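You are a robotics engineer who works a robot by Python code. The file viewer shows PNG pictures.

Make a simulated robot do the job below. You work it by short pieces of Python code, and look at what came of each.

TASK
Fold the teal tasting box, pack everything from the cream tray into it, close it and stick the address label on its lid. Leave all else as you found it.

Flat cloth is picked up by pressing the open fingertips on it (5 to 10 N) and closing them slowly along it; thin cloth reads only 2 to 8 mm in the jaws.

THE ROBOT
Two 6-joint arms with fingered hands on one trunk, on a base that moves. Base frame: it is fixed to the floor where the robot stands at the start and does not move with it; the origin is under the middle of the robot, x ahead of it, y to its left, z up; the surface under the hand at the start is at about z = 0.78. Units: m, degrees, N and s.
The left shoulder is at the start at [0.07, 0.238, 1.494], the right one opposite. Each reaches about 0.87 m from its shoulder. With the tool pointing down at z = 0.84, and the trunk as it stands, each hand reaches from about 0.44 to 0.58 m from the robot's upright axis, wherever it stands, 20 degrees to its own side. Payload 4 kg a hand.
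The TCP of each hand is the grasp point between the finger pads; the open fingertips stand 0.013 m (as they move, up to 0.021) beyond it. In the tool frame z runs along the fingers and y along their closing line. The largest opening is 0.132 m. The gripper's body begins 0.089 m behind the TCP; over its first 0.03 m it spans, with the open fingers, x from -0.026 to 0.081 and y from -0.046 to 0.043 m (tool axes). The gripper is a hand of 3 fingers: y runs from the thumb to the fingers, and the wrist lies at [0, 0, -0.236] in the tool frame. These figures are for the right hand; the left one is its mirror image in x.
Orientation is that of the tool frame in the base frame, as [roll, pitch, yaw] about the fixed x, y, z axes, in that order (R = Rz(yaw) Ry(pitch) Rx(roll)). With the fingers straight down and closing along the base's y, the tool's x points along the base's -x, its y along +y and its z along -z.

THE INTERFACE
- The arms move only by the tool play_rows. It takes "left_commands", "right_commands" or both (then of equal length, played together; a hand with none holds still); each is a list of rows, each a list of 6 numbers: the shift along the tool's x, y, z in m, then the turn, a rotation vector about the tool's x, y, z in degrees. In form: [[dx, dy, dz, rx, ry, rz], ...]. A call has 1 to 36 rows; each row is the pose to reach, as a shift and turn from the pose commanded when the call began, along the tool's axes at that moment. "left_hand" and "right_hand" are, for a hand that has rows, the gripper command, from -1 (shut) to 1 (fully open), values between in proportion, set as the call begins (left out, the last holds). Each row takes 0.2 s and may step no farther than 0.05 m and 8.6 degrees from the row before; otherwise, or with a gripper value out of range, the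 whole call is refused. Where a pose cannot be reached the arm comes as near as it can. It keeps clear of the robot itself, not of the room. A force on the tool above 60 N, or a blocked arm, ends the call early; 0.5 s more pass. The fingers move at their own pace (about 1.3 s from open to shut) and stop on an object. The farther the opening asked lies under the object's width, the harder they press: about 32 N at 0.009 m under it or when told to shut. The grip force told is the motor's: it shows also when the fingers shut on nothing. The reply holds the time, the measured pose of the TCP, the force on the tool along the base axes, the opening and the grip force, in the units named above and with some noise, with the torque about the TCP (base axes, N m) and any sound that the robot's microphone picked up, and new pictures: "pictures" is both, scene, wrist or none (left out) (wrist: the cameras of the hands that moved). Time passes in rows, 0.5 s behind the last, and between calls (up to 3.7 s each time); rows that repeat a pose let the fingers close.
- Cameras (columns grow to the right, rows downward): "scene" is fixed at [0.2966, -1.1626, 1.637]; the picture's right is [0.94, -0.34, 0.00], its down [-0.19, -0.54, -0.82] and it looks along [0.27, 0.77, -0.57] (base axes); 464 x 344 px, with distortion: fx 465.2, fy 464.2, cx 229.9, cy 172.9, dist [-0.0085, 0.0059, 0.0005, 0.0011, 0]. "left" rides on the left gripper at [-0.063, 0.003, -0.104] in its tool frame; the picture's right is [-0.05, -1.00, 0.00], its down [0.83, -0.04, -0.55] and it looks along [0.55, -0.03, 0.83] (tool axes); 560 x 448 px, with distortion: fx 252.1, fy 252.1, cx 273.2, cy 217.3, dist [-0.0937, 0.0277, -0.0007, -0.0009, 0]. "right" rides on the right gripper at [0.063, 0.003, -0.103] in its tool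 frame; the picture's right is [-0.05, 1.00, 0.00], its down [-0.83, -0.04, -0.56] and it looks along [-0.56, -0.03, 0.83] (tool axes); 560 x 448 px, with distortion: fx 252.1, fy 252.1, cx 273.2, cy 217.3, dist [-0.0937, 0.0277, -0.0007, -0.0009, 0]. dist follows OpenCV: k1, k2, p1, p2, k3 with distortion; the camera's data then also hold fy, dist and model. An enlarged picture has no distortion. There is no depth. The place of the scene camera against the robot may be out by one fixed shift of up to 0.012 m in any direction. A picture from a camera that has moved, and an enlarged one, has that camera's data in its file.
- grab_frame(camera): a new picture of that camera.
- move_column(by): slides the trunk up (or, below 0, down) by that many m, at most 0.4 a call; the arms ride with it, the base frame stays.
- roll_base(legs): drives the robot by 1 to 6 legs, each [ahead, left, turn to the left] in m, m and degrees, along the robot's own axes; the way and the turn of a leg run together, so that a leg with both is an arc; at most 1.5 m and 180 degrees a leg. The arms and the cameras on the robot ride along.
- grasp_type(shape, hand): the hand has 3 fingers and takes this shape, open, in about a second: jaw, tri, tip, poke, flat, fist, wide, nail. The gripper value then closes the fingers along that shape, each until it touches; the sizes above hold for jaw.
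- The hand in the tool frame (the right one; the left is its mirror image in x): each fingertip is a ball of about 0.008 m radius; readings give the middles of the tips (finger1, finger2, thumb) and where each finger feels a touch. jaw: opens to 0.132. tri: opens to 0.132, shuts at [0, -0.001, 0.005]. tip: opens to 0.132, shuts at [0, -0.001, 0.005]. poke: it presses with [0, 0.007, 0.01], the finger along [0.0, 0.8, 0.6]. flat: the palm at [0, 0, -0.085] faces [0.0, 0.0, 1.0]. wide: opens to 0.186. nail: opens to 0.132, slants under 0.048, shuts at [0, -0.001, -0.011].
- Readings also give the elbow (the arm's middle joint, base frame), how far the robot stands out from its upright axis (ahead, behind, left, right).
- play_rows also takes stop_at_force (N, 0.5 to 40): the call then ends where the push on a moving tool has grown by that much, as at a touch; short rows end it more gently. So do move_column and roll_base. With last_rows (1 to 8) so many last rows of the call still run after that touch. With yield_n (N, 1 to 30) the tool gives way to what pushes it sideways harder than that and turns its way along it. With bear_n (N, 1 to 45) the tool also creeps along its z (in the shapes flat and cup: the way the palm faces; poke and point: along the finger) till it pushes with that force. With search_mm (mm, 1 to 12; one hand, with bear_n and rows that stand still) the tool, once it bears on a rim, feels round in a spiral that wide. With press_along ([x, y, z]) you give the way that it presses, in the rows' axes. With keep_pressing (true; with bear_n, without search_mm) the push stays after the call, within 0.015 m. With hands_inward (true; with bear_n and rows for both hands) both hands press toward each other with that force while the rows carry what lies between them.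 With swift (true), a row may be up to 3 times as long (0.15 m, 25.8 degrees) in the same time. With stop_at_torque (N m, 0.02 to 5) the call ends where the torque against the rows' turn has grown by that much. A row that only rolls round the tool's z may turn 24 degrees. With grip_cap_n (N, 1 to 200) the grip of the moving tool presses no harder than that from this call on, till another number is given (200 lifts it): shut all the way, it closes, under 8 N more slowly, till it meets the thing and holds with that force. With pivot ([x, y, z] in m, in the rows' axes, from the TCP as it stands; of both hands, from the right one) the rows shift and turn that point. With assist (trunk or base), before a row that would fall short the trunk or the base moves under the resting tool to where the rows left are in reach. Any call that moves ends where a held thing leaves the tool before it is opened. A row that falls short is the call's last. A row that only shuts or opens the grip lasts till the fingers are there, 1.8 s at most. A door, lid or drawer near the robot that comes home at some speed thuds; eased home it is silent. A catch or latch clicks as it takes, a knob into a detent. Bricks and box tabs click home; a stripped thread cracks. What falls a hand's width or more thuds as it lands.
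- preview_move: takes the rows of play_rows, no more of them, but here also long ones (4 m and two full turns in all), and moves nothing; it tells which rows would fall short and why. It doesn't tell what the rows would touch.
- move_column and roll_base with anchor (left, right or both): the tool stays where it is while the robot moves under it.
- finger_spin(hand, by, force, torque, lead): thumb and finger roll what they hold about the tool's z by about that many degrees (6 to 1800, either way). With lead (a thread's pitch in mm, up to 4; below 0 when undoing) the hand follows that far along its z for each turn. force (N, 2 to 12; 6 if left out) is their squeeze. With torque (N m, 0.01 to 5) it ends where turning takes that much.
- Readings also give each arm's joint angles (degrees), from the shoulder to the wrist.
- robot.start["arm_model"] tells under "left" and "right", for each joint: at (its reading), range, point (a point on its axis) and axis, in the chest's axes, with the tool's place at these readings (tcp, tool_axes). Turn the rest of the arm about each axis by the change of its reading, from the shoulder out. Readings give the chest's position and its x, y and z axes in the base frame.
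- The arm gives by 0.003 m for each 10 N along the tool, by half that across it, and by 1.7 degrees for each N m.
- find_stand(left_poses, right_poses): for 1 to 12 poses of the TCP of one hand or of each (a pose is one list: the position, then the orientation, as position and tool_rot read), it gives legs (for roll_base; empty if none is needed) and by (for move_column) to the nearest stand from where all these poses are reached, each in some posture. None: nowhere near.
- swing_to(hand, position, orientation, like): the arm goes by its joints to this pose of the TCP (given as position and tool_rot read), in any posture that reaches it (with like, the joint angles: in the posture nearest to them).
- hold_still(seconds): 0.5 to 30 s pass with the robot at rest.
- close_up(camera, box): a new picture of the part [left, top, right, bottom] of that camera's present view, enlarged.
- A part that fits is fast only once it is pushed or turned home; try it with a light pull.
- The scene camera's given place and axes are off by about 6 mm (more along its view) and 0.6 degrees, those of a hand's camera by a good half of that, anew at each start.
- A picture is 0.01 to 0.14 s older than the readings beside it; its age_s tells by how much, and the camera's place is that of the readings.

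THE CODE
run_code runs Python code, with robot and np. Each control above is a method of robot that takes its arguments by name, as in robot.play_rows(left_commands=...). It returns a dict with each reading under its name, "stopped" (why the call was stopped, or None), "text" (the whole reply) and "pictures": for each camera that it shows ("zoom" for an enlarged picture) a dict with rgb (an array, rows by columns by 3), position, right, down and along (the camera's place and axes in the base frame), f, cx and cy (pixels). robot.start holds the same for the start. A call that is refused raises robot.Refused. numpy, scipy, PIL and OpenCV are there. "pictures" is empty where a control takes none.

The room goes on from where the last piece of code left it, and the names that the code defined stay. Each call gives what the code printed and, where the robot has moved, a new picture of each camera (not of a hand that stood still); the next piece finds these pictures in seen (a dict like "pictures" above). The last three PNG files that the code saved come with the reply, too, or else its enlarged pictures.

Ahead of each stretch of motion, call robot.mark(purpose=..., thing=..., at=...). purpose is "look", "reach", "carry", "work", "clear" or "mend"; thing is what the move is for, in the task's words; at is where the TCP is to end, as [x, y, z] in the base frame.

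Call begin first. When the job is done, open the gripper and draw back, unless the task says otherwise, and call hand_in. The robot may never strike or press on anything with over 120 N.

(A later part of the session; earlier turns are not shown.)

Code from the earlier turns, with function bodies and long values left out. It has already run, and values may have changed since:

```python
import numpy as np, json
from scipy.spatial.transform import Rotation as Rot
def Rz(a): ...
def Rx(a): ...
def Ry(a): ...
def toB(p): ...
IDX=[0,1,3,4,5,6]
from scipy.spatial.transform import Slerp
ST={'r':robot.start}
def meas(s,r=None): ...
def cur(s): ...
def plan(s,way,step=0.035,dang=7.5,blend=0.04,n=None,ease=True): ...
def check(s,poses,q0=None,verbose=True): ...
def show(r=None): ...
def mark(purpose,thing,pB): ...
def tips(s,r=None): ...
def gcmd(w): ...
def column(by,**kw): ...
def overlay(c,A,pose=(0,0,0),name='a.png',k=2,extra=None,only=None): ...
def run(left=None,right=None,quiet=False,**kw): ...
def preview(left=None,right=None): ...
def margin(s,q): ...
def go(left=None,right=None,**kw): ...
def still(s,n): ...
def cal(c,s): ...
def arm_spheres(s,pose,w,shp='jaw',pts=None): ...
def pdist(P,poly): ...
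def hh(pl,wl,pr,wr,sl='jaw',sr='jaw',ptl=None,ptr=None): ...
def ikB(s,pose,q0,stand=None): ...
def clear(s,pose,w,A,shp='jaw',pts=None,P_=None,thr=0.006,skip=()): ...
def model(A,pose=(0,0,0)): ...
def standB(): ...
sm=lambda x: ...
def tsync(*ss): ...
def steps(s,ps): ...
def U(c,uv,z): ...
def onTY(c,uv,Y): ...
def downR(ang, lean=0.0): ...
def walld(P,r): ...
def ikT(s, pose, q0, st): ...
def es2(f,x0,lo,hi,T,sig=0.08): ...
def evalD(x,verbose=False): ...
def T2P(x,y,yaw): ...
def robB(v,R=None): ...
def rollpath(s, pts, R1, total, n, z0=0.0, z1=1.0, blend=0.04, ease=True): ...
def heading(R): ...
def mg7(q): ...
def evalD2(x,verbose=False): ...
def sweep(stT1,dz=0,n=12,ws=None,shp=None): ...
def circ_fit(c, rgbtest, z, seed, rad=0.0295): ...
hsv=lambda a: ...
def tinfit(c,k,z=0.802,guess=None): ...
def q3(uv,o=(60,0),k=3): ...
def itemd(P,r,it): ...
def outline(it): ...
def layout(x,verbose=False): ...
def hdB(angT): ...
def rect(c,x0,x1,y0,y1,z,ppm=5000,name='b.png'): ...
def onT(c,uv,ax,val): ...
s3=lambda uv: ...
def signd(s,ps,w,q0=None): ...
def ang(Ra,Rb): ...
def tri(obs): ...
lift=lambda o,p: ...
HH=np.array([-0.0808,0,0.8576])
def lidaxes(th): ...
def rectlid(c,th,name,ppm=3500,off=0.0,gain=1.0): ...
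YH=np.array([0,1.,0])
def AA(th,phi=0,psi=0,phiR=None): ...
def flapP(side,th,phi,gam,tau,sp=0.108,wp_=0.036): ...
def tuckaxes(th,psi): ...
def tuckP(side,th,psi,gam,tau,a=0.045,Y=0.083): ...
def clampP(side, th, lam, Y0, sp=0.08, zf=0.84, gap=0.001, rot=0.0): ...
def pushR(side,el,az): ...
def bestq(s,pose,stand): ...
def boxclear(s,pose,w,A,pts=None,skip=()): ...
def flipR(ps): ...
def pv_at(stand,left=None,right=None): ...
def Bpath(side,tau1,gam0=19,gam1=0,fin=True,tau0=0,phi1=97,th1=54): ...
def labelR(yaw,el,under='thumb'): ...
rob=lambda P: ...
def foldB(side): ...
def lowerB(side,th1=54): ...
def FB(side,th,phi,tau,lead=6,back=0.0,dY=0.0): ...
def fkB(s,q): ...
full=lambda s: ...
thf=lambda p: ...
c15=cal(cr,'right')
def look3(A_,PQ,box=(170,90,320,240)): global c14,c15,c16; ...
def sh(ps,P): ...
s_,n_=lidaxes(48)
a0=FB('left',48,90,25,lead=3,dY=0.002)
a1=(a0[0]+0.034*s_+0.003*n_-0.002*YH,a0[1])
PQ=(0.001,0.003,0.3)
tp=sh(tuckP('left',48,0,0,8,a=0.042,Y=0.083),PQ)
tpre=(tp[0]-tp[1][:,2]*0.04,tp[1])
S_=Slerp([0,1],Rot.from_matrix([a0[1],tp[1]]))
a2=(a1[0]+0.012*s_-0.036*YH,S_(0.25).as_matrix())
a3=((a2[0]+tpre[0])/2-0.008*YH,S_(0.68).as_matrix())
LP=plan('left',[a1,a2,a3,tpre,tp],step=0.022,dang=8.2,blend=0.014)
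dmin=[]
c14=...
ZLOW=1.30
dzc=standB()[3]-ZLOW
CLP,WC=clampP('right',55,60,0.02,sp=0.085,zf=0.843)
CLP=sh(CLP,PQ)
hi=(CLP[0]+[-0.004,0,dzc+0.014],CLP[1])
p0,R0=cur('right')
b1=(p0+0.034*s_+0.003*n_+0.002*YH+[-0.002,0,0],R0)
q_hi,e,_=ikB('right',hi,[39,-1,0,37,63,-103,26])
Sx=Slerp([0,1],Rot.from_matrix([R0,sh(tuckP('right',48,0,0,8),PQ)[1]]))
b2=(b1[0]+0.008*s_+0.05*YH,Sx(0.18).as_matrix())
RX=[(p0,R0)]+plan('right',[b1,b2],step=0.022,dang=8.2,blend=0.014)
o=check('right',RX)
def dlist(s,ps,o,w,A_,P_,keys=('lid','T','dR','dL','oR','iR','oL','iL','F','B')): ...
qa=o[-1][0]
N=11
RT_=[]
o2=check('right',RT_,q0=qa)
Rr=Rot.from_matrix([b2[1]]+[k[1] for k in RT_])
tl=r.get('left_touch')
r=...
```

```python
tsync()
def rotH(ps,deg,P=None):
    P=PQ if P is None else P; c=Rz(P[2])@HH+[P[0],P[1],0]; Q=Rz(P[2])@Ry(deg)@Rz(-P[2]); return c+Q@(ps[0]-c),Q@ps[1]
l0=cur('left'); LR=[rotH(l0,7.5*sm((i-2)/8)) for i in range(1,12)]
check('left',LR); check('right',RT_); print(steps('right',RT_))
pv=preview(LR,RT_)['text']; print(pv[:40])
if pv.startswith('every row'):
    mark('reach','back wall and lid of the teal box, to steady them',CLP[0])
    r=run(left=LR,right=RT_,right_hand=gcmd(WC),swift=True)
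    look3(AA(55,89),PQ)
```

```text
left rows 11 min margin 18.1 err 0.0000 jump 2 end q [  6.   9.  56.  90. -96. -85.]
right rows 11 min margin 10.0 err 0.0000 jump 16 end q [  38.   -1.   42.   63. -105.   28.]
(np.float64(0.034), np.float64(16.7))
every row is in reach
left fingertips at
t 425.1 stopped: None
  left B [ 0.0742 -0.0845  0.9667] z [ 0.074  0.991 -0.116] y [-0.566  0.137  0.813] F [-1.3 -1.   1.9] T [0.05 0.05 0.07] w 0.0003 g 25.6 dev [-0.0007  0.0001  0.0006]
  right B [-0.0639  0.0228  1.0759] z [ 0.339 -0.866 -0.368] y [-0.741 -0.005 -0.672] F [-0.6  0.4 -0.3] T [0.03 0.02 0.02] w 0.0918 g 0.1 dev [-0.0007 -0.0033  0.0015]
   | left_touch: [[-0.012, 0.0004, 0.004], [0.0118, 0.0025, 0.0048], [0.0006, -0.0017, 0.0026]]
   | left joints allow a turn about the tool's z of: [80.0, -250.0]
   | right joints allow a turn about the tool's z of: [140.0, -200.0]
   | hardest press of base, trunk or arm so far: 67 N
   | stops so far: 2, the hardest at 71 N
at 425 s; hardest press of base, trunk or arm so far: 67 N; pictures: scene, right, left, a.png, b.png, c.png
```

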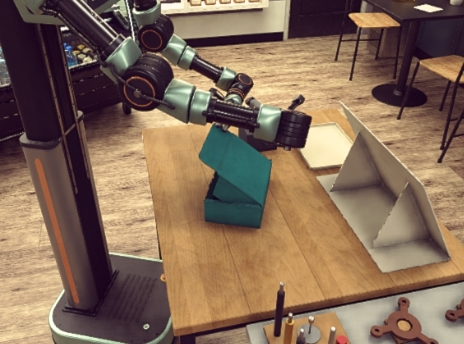

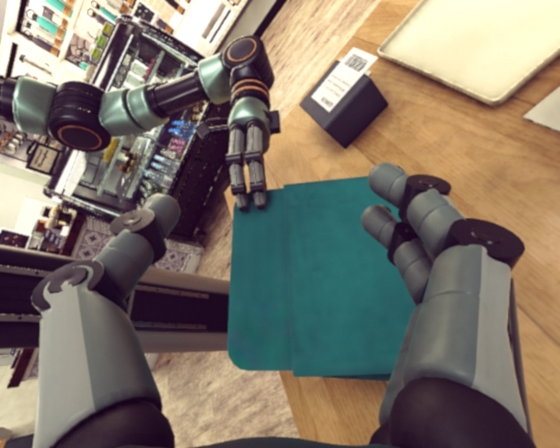

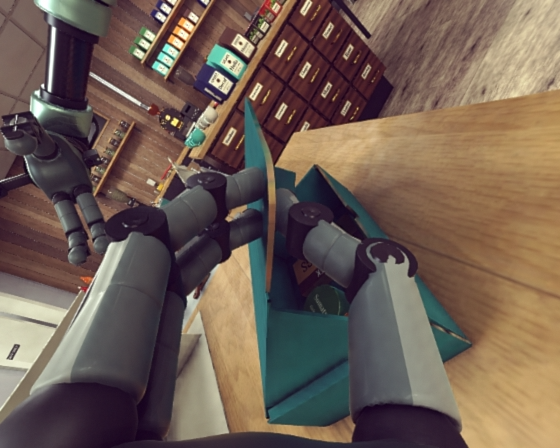

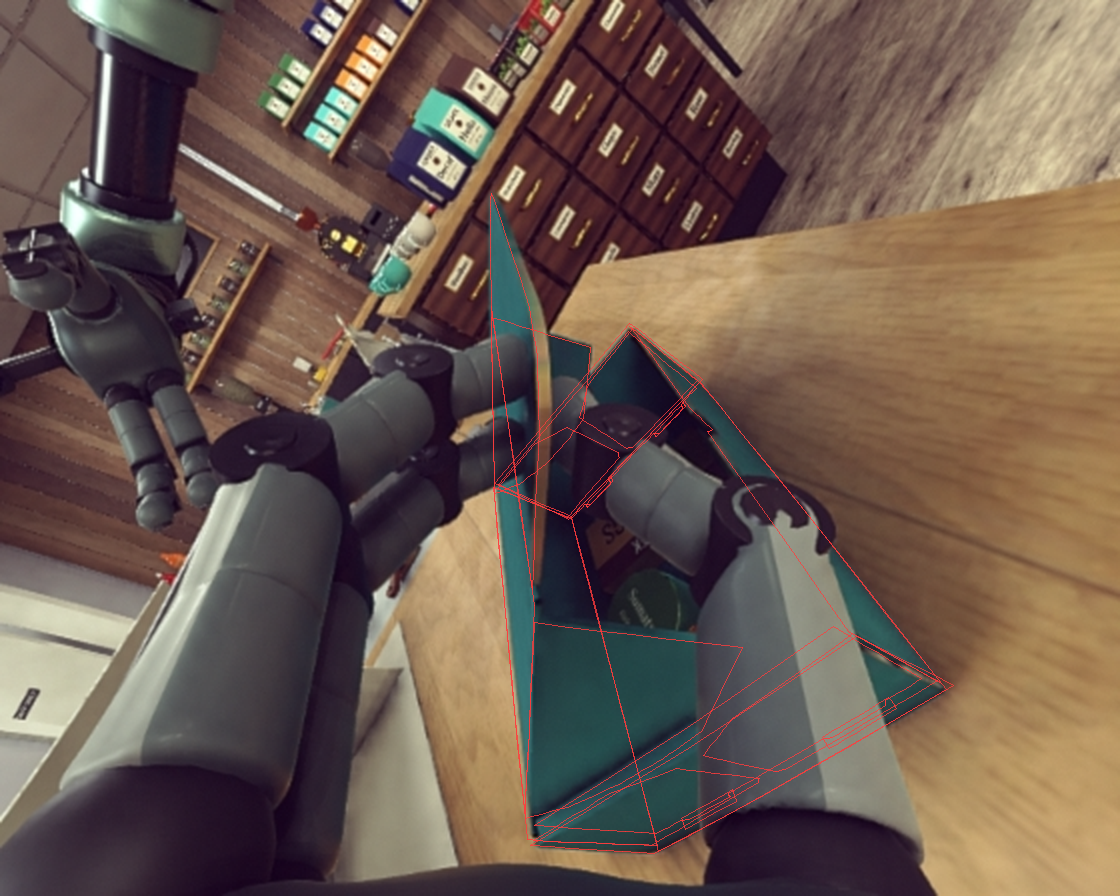

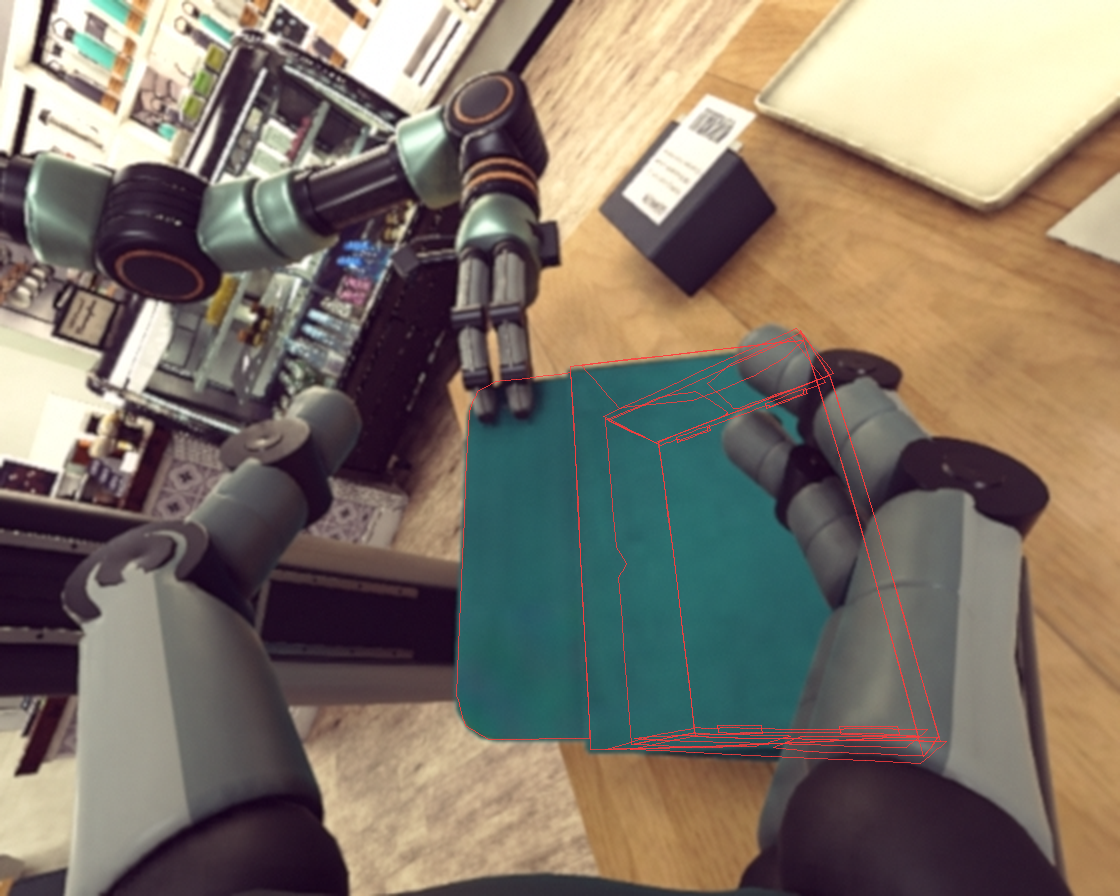

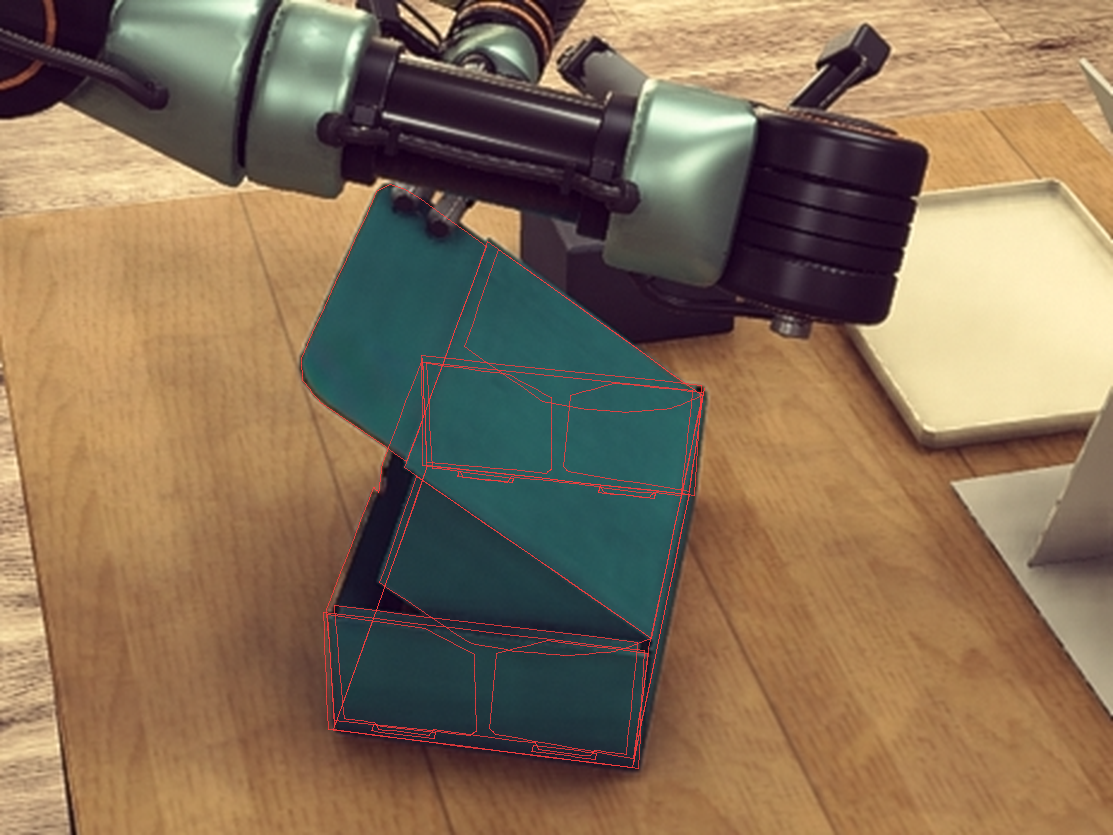

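```python
r0=cur('right'); o=check('right',[r0],verbose=False)
print([boxclear('right',(r0[0]-[0.001,0.003,d],r0[1]),WC,AA(55,89),o[0][1]-[0,0,d]) for d in (0.1,0.14,0.16,dzc)])
mark('reach','back wall and lid of the teal box, to steady them',r0[0]-[0,0,dzc])
r=column(-dzc,anchor='left'); show(r); print(standB())
look3(AA(55,89),PQ); print(tips('right').round(4))
```

```text
[(np.float64(58.1), 'fatip-lid'), (np.float64(25.3), 'fatip-lid'), (np.float64(9.9), 'fatip-lid'), (np.float64(6.8), 'fatip-B')]
t 428.2 stopped: None
  left B [ 0.0744 -0.0845  0.9688] z [ 0.074  0.991 -0.116] y [-0.566  0.137  0.813] F [-0.4  0.1  2.4] T [0.04 0.03 0.04] w 0.0003 g 25.9 dev [0. 0. 0.]
  right B [-0.0643  0.0227  0.8967] z [ 0.334 -0.867 -0.369] y [-0.744 -0.002 -0.669] F [-0.2 -1.   0.3] T [-0.02  0.03  0.02] w 0.0918 g 0.1 dev [0. 0. 0.]
   | left_touch: [[-0.0125, 0.0007, 0.0051], [0.0108, 0.0013, 0.0051], [0.0006, -0.0011, 0.0023]]
   | hardest press of base, trunk or arm so far: 67 N
   | stops so far: 2, the hardest at 71 N
[   0.44781099    0.00282206 -180.35100188    1.303     ]
[[-0.1098  0.0127  0.8668]
 [-0.0959  0.0225  0.8507]
 [-0.0218  0.0194  0.9321]]
at 428 s; hardest press of base, trunk or arm so far: 67 N; pictures: scene, right, a.png, b.png, c.png
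```

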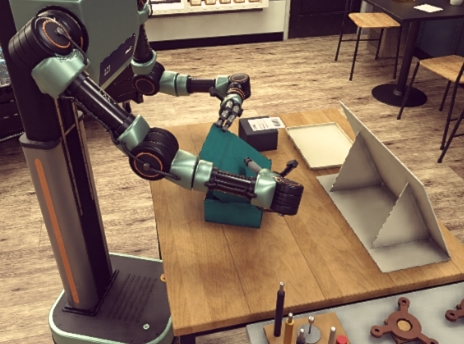

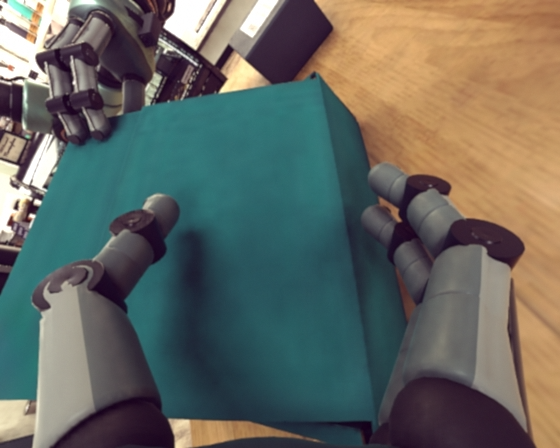

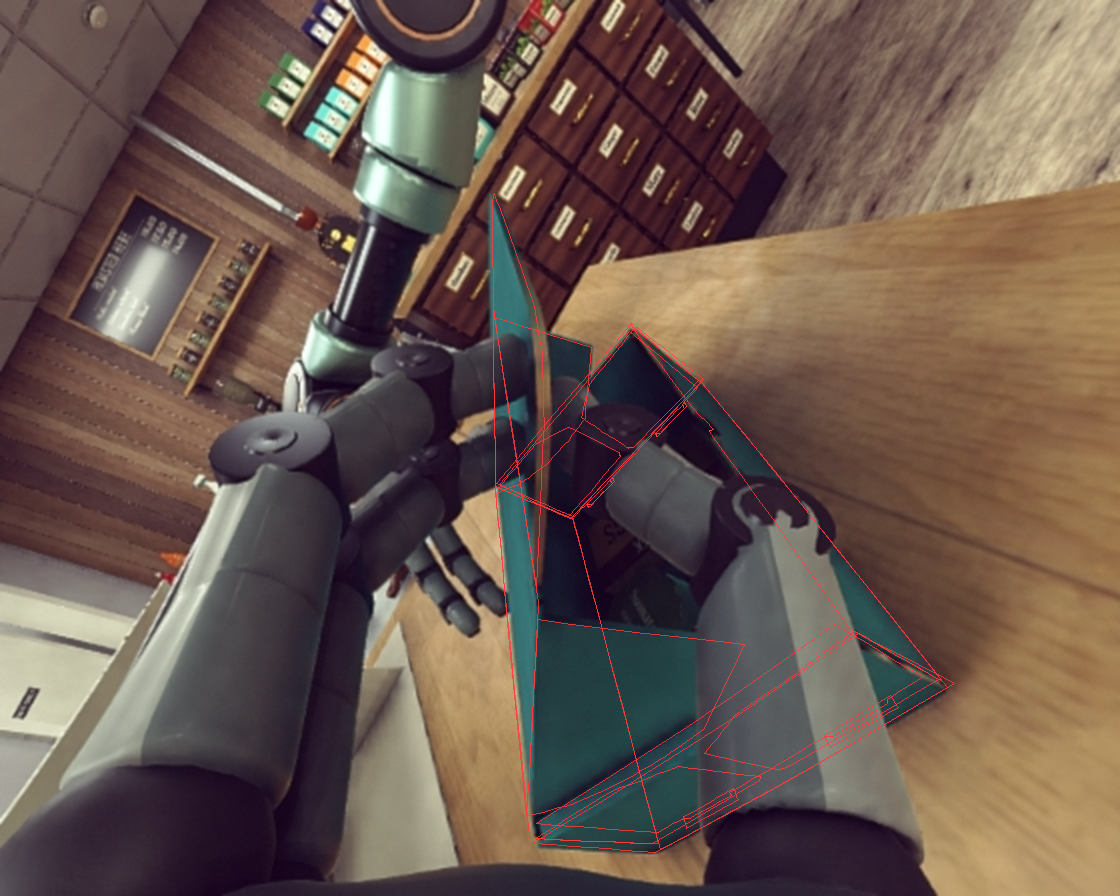

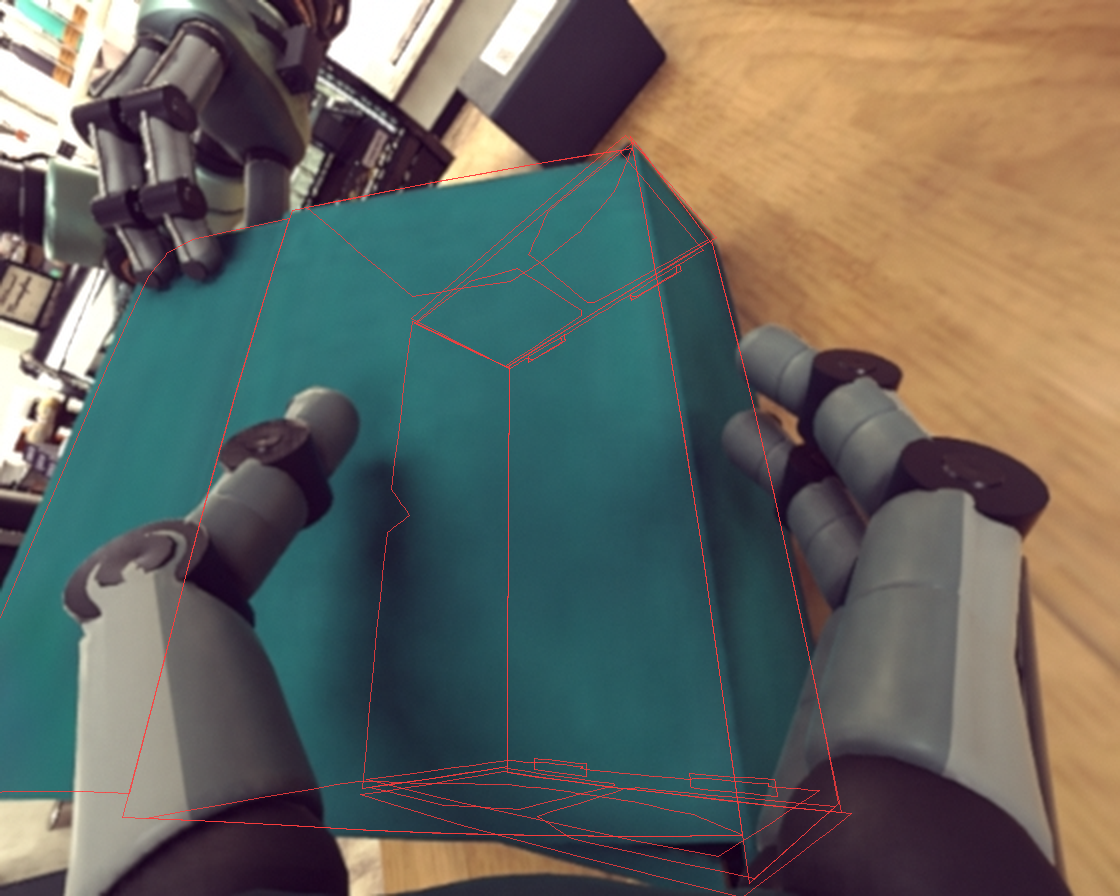

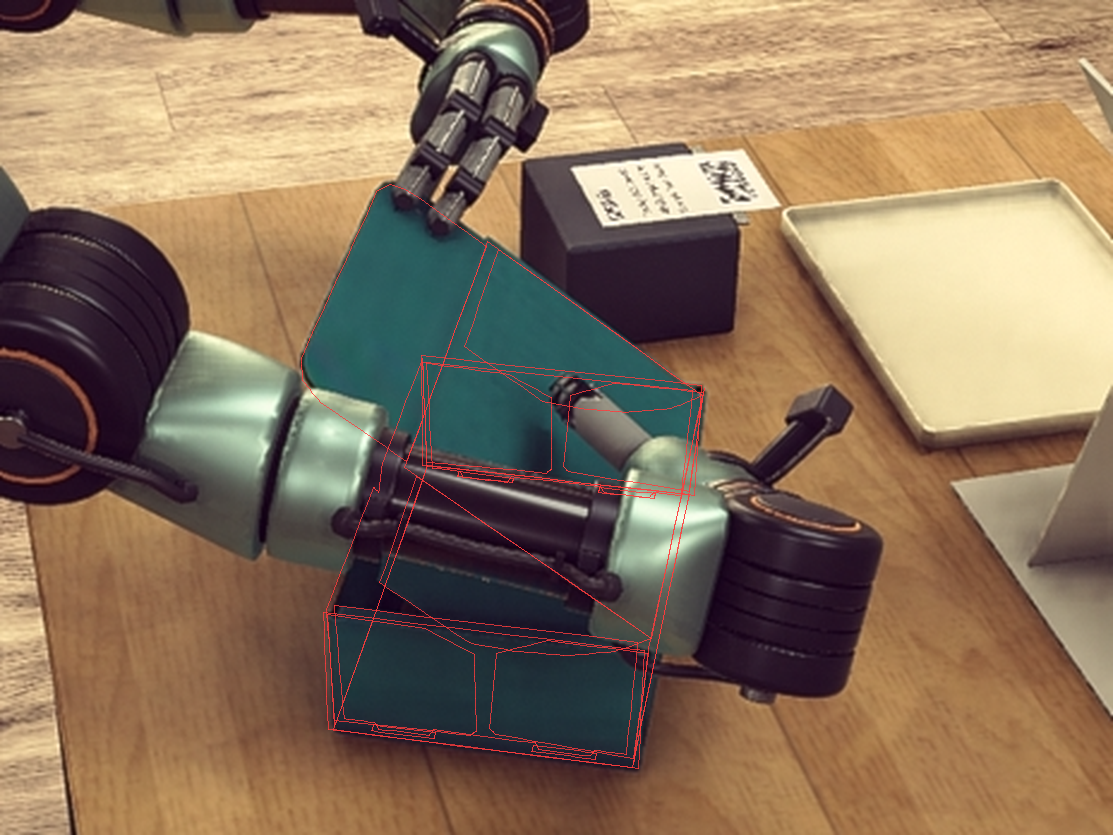

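```python
tsync(); print(cur('left')[0],toB(meas('left')[0]),cur('right')[0],toB(meas('right')[0]))
THN=54.8
Cc=Rz(PQ[2])@tuckaxes(THN,0)[0]+[PQ[0],PQ[1],0]
def rotC(ps,psi,lead,C=None):
    C=Cc if C is None else C
    Q=Rz(PQ[2])@Ry(psi)@Rz(-PQ[2]); Q2=Rz(PQ[2])@Ry(psi+lead)@Rz(-PQ[2]); c=ps[0]+ps[1]@[0,-0.0005,0.0045]; R=Q2@ps[1]
    return C+Q@(c-C)-R@[0,-0.0005,0.0045],R
l0=cur('left'); tl=tips('left'); s1,n1=lidaxes(THN); print('tips in tuck frame',np.c_[(tl-Cc)@s1,(tl-Cc)@n1,tl[:,1]-PQ[1]].round(4))
for psi in (70,80,85,90):
    p=rotC(l0,psi,7); o=check('left',[p],q0=[-11,16,0,99,98,-81,-131],verbose=False); n,P,r=arm_spheres('left',p,0.003,'jaw',o[0][1]); Mm=model(AA(THN,89,psi),PQ)
    print(psi,o[0][0][IDX].round(),[(k,n[(pdist(P,Mm[k])-r).argmin()],round((pdist(P,Mm[k])-r).min()*1000,1)) for k in ('dR','oR','F','lid')],clear('left',p,0.003,None,'jaw',o[0][1],thr=0.06))
    n,P,r=arm_spheres('left',p,0.02,'jaw',o[0][1]); print('     open 0.02',[(k,n[(pdist(P,Mm[k])-r).argmin()],round((pdist(P,Mm[k])-r).min()*1000,1)) for k in ('dR','oR')])
```

```text
[ 0.0750428  -0.08460167  0.96610554] [ 0.07437662 -0.08453693  0.9688    ] [-0.06391847  0.02318133  0.89554183] [-0.06432231  0.02269206  0.8967    ]
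tips in tuck frame [[ 0.0555 -0.0083 -0.0824]
 [ 0.0308 -0.0072 -0.0813]
 [ 0.0426  0.006  -0.0847]]
70 [ -11.   16.   97.  100.  -82. -136.] [('dR', 'th1', np.float64(9.0)), ('oR', 'th1', np.float64(33.9)), ('F', 'th1', np.float64(38.9)), ('lid', 'fatip', np.float64(24.2))] {'wrist-disp': 35.9}
     open 0.02 [('dR', 'th1', np.float64(3.0)), ('oR', 'th1', np.float64(30.4))]
80 [ -11.   15.   95.  101.  -81. -148.] [('dR', 'th1', np.float64(1.7)), ('oR', 'th1', np.float64(31.6)), ('F', 'th1', np.float64(39.7)), ('lid', 'fatip', np.float64(24.2))] {'ft-disp': 56.2, 'wrist-disp': 27.9}
     open 0.02 [('dR', 'th1', np.float64(-4.7)), ('oR', 'th1', np.float64(28.5))]
85 [ -10.   15.   94.  102.  -81. -154.] [('dR', 'th1', np.float64(-2.0)), ('oR', 'th1', np.float64(30.8)), ('F', 'fctip', np.float64(38.5)), ('lid', 'fatip', np.float64(24.2))] {'palm-disp': 59.9, 'ft-disp': 52.2, 'wrist-disp': 23.7}
     open 0.02 [('dR', 'th1', np.float64(-8.2)), ('oR', 'th1', np.float64(28.0))]
90 [ -10.   15.   93.  102.  -81. -160.] [('dR', 'th1', np.float64(-5.7)), ('oR', 'th1', np.float64(30.3)), ('F', 'fctip', np.float64(35.1)), ('lid', 'fatip', np.float64(24.2))] {'cam-table': 58.9, 'palm-disp': 57.3, 'body-disp': 57.1, 'ft-disp': 48.0, 'wrist-disp': 19.5}
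     open 0.02 [('dR', 'th1', np.float64(-8.8)), ('oR', 'th1', np.float64(27.9))]
at 428 s; hardest press of base, trunk or arm so far: 67 N; pictures: scene
```

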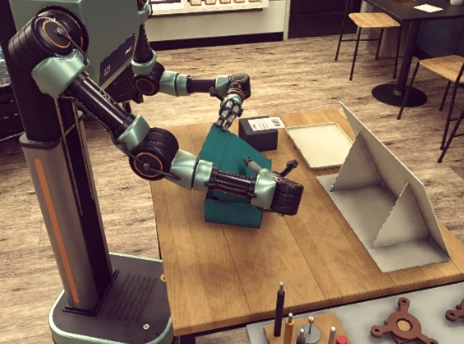

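```python
lm=(toB(meas('left')[0]),cur('left')[1]); dev=lm[0]-cur('left')[0]
def tilt(ps,dt):  # roll the pinch about tool x so that the wrist goes to the finger side
    c=ps[0]+ps[1]@[0,-0.0005,0.0045]; R=ps[1]@Rx(dt); return c-R@[0,-0.0005,0.0045],R
print((-tilt(lm,6)[1][:,2])@lm[1][:,1])
def TF(psi,lead,dt,k=1.0):
    p,R=rotC(tilt(lm,dt),psi,lead); return p-dev*k,R
PS=np.r_[3,np.linspace(9,78,10),82]
LF=[TF(p,7*min(1,p/60),6*p/82) for p in PS]
r0=cur('right'); RF=[(r0[0]+np.array([0.0055,0,-0.0150])*u,r0[1]) for u in (0.35,0.75,1)]
o=check('left',LF); print(steps('left',LF),dlist('left',LF[-2:],o[-2:],0.003,[AA(THN,89,p) for p in PS[-2:]],PQ,keys=('dR','oR','F')))
mark('work','crease the tuck flap of the lid',LF[-1][0])
r=go(left=LF,right=RF,stop_at_force=14)
look3(AA(THN,89,82),PQ); print(tips('right').round(4),ST['r']['left_fingertips'])
```

```text
0.10452846326765353
left rows 12 min margin 23.8 err 0.0000 jump 10 end q [ -15.   16.  101.   98.  -74. -148.]
(np.float64(0.006), np.float64(8.6)) ['th1-dR 8', 'th1-dR 6']
t 431.6 stopped: None
  left B [ 0.0727 -0.0837  0.9126] z [-0.196  0.971 -0.138] y [0.787 0.239 0.569] F [ 1.5  0.6 -0.3] T [ 0.07 -0.17 -0.16] w 0.0003 g 25.8 dev [-0.0001  0.0008  0.0024]
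  right B [-0.0605  0.0211  0.8814] z [ 0.335 -0.867 -0.37 ] y [-0.743 -0.001 -0.67 ] F [-1.4 -1.4 -1. ] T [-0.01  0.03  0.04] w 0.0924 g 0.1 dev [-0.0021 -0.0021  0.0009]
   | left_touch: [[-0.0127, 0.0057, 0.0077], [0.01, -0.0013, 0.0055], [0.0012, -0.0036, 0.0034]]
   | right_touch: [-, [-0.0155, 0.0492, 0.0068], -]
   | left joints allow a turn about the tool's z of: [20.0, -320.0]
   | right joints allow a turn about the tool's z of: [140.0, -200.0]
   | hardest press of base, trunk or arm so far: 67 N
   | stops so far: 2, the hardest at 71 N
[[-0.1059  0.0112  0.8514]
 [-0.0915  0.0226  0.8355]
 [-0.018   0.0178  0.9169]] [[-0.0123, 0.0087, 0.0052], [0.0122, 0.0045, 0.0038], [0.0004, -0.0075, 0.0039]]
at 432 s; hardest press of base, trunk or arm so far: 67 N; pictures: scene, right, left, a.png, b.png, c.png
```

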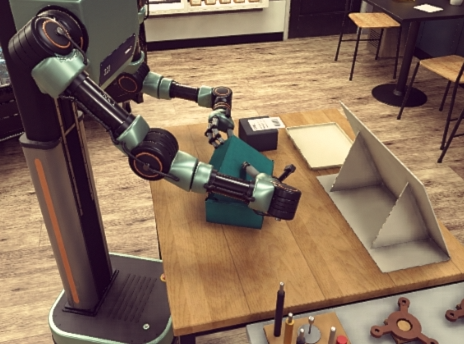

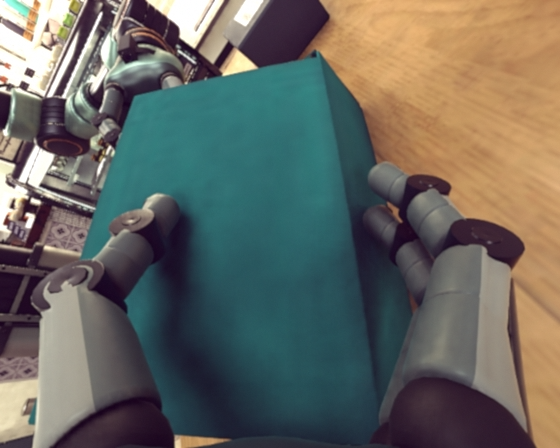

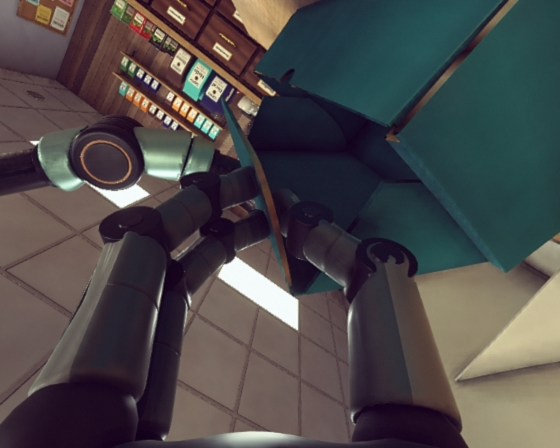

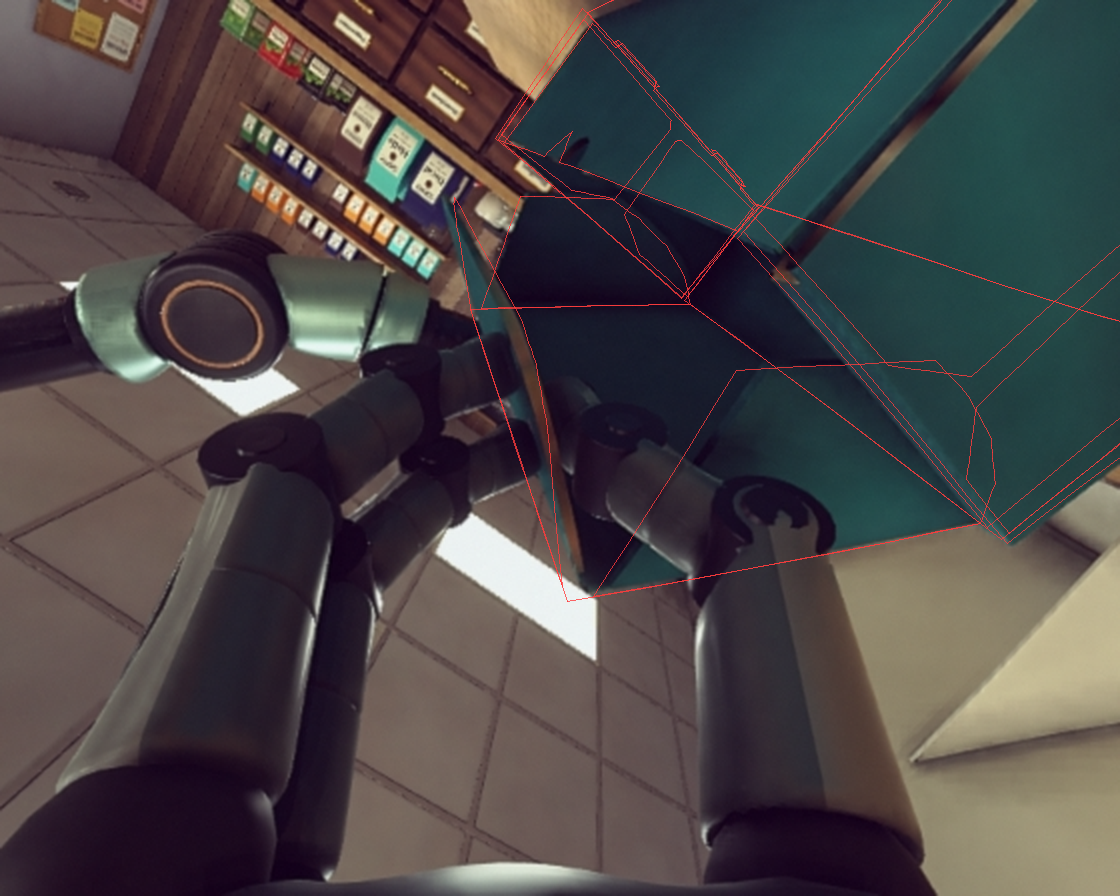

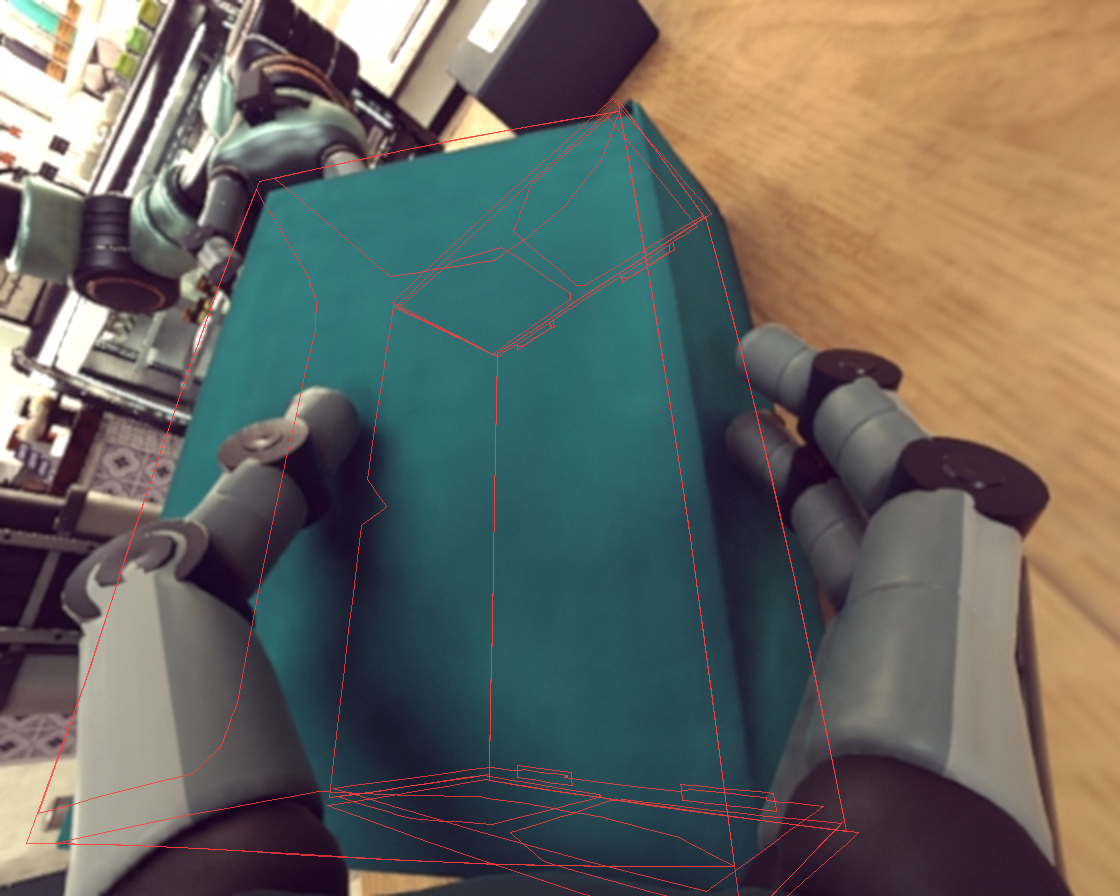

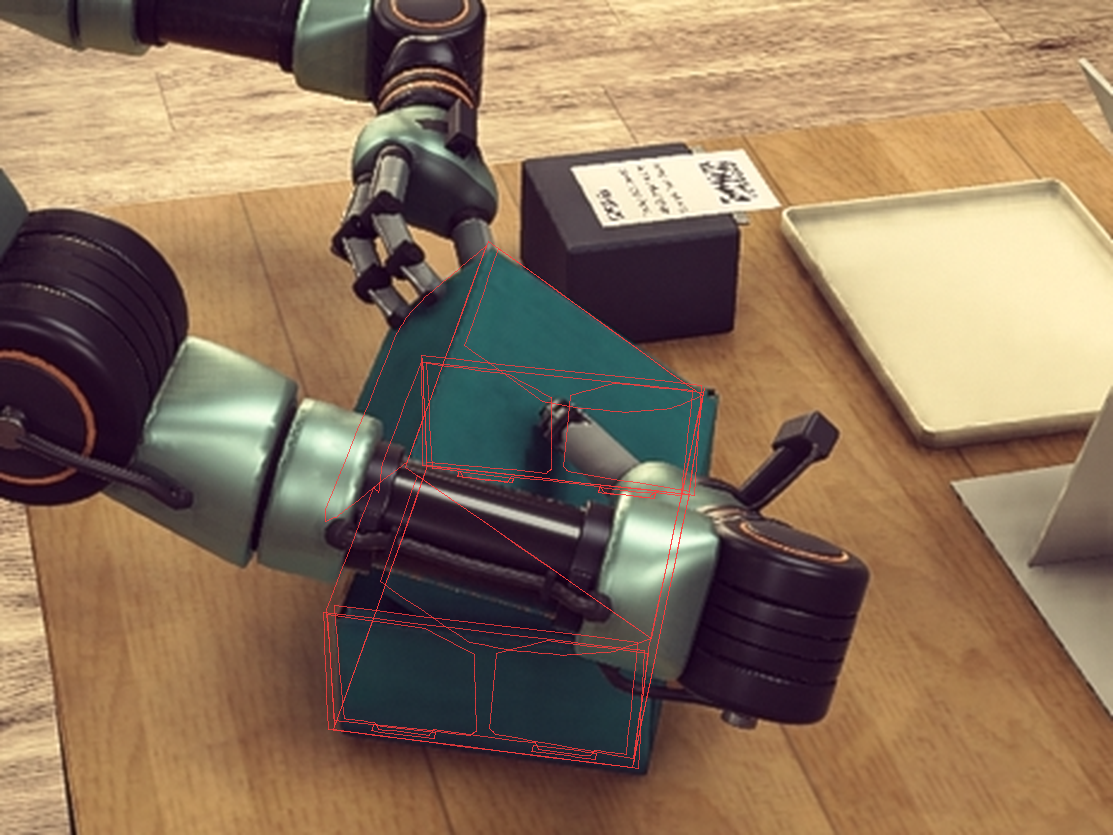

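```python
PQ=(-0.0045,0.003,0.0); A_=AA(56,89,77)
overlay(c14,A_,PQ,'a.png',2); overlay(c15,A_,PQ,'b.png',2); overlay(c16,A_,PQ,'c.png',2.4)
```

```text
at 432 s; hardest press of base, trunk or arm so far: 67 N; pictures: a.png, b.png, c.png
```

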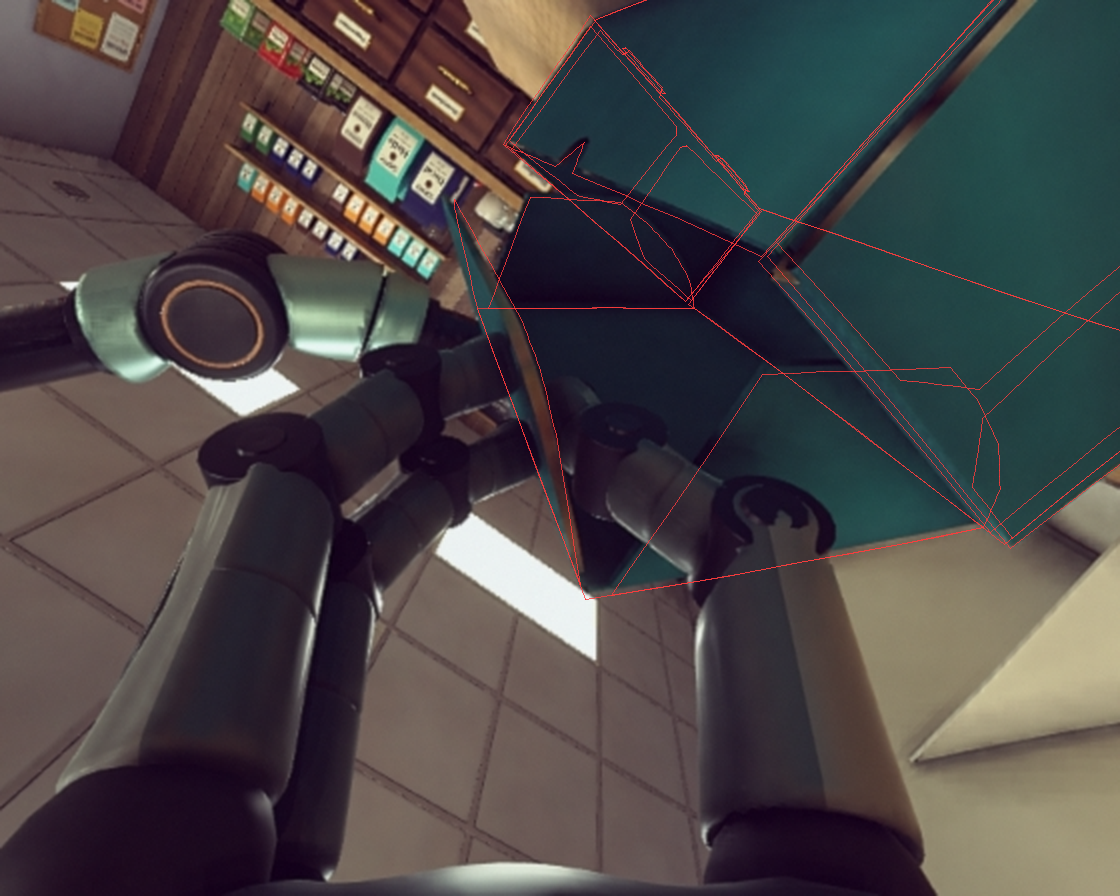

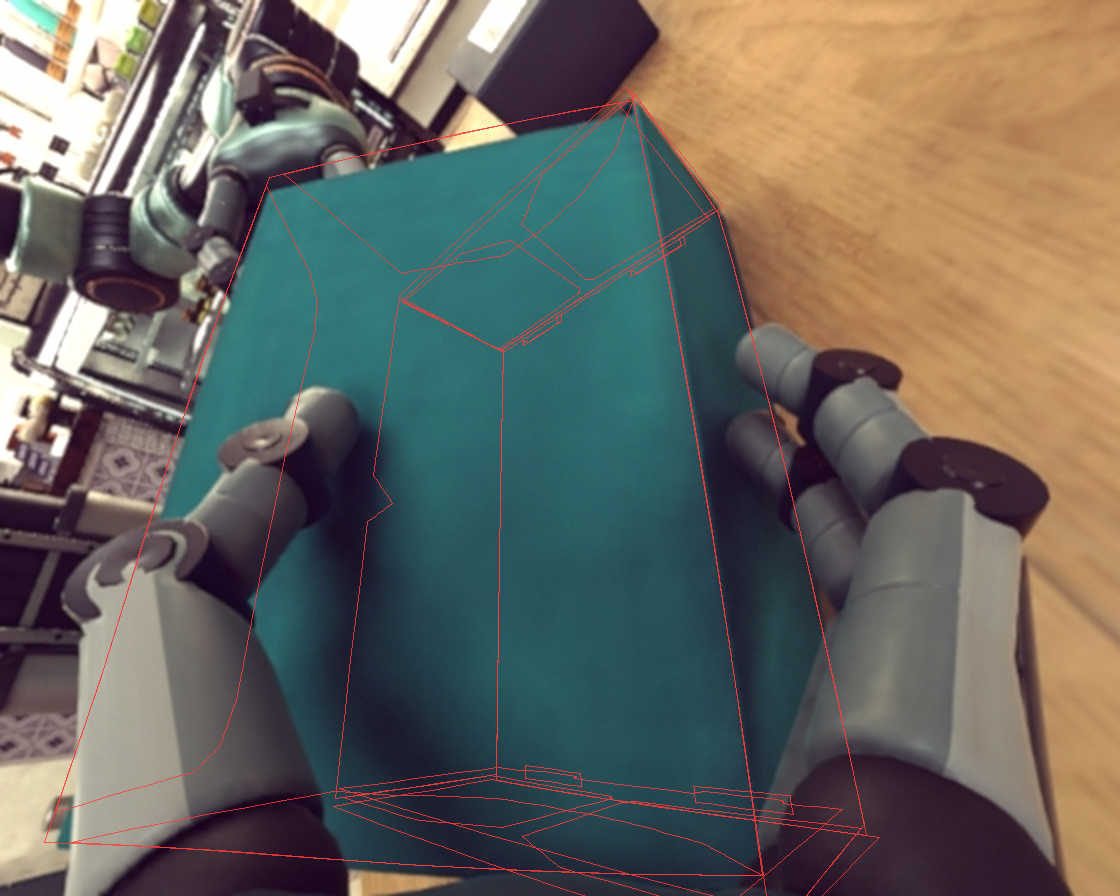

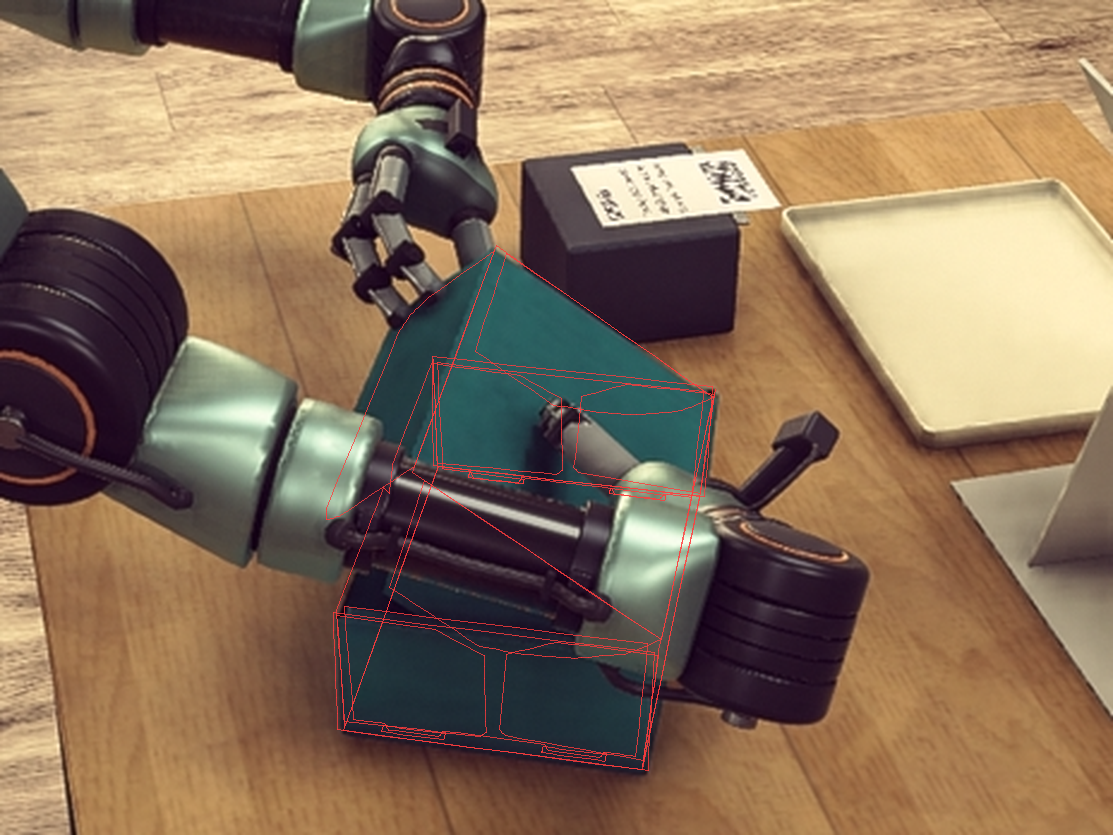

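```python
THN=56; Cc=Rz(PQ[2])@tuckaxes(THN,0)[0]+[PQ[0],PQ[1],0]
lm=(toB(meas('left')[0]),cur('left')[1]); dev=lm[0]-cur('left')[0]
LF=[TF(4,0.5,0),TF(8,1,0),TF(8,1,0)]+[TF(d,l,0) for d,l in ((3,0),(-3,-2),(-9,-4),(-15,-6),(-21,-7.5),(-27,-9),(-31,-10))]
o=check('left',LF); print(steps('left',LF),dlist('left',LF[1:2],o[1:2],0.003,AA(THN,89,85),PQ,keys=('dR','oR','F')))
mark('work','crease the tuck flap of the lid',LF[-1][0])
r=go(left=LF,stop_at_force=10)
look3(AA(THN,89,46),PQ); print(tips('right').round(4),ST['r']['left_fingertips'])
```

```text
left rows 10 min margin 12.5 err 0.0000 jump 10 end q [-12.  18. 106.  93. -82. -98.]
(np.float64(0.005), np.float64(8.0)) ['th1-dR 6']
t 434.1 stopped: None
  left B [ 0.0794 -0.0839  0.9332] z [-0.062  0.97  -0.237] y [0.227 0.245 0.943] F [1.4 0.4 1.8] T [0.13 0.05 0.03] w 0.0003 g 26.1 dev [-0.0019  0.0006  0.0004]
  right B [-0.0605  0.0213  0.8813] z [ 0.337 -0.866 -0.37 ] y [-0.742 -0.002 -0.671] F [-0.9 -0.2 -1.2] T [ 0.    0.04 -0.01] w 0.0921 g 0.1 dev [-0.0021 -0.0018  0.0008]
   | left_touch: [[-0.0118, 0.002, 0.0051], [0.0111, 0.0014, 0.0062], [-0.0003, -0.0013, 0.0015]]
   | right_touch: [-, [-0.0148, 0.0482, 0.0074], -]
   | left joints allow a turn about the tool's z of: [70.0, -270.0]
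   | hardest press of base, trunk or arm so far: 67 N
   | stops so far: 2, the hardest at 71 N
[[-0.1059  0.0113  0.8513]
 [-0.0915  0.0228  0.8354]
 [-0.0181  0.018   0.9168]] [[-0.0117, 0.0074, 0.0038], [0.012, 0.0059, 0.004], [0.0004, -0.0075, 0.0039]]
at 434 s; hardest press of base, trunk or arm so far: 67 N; pictures: scene, left, a.png, b.png, c.png
```

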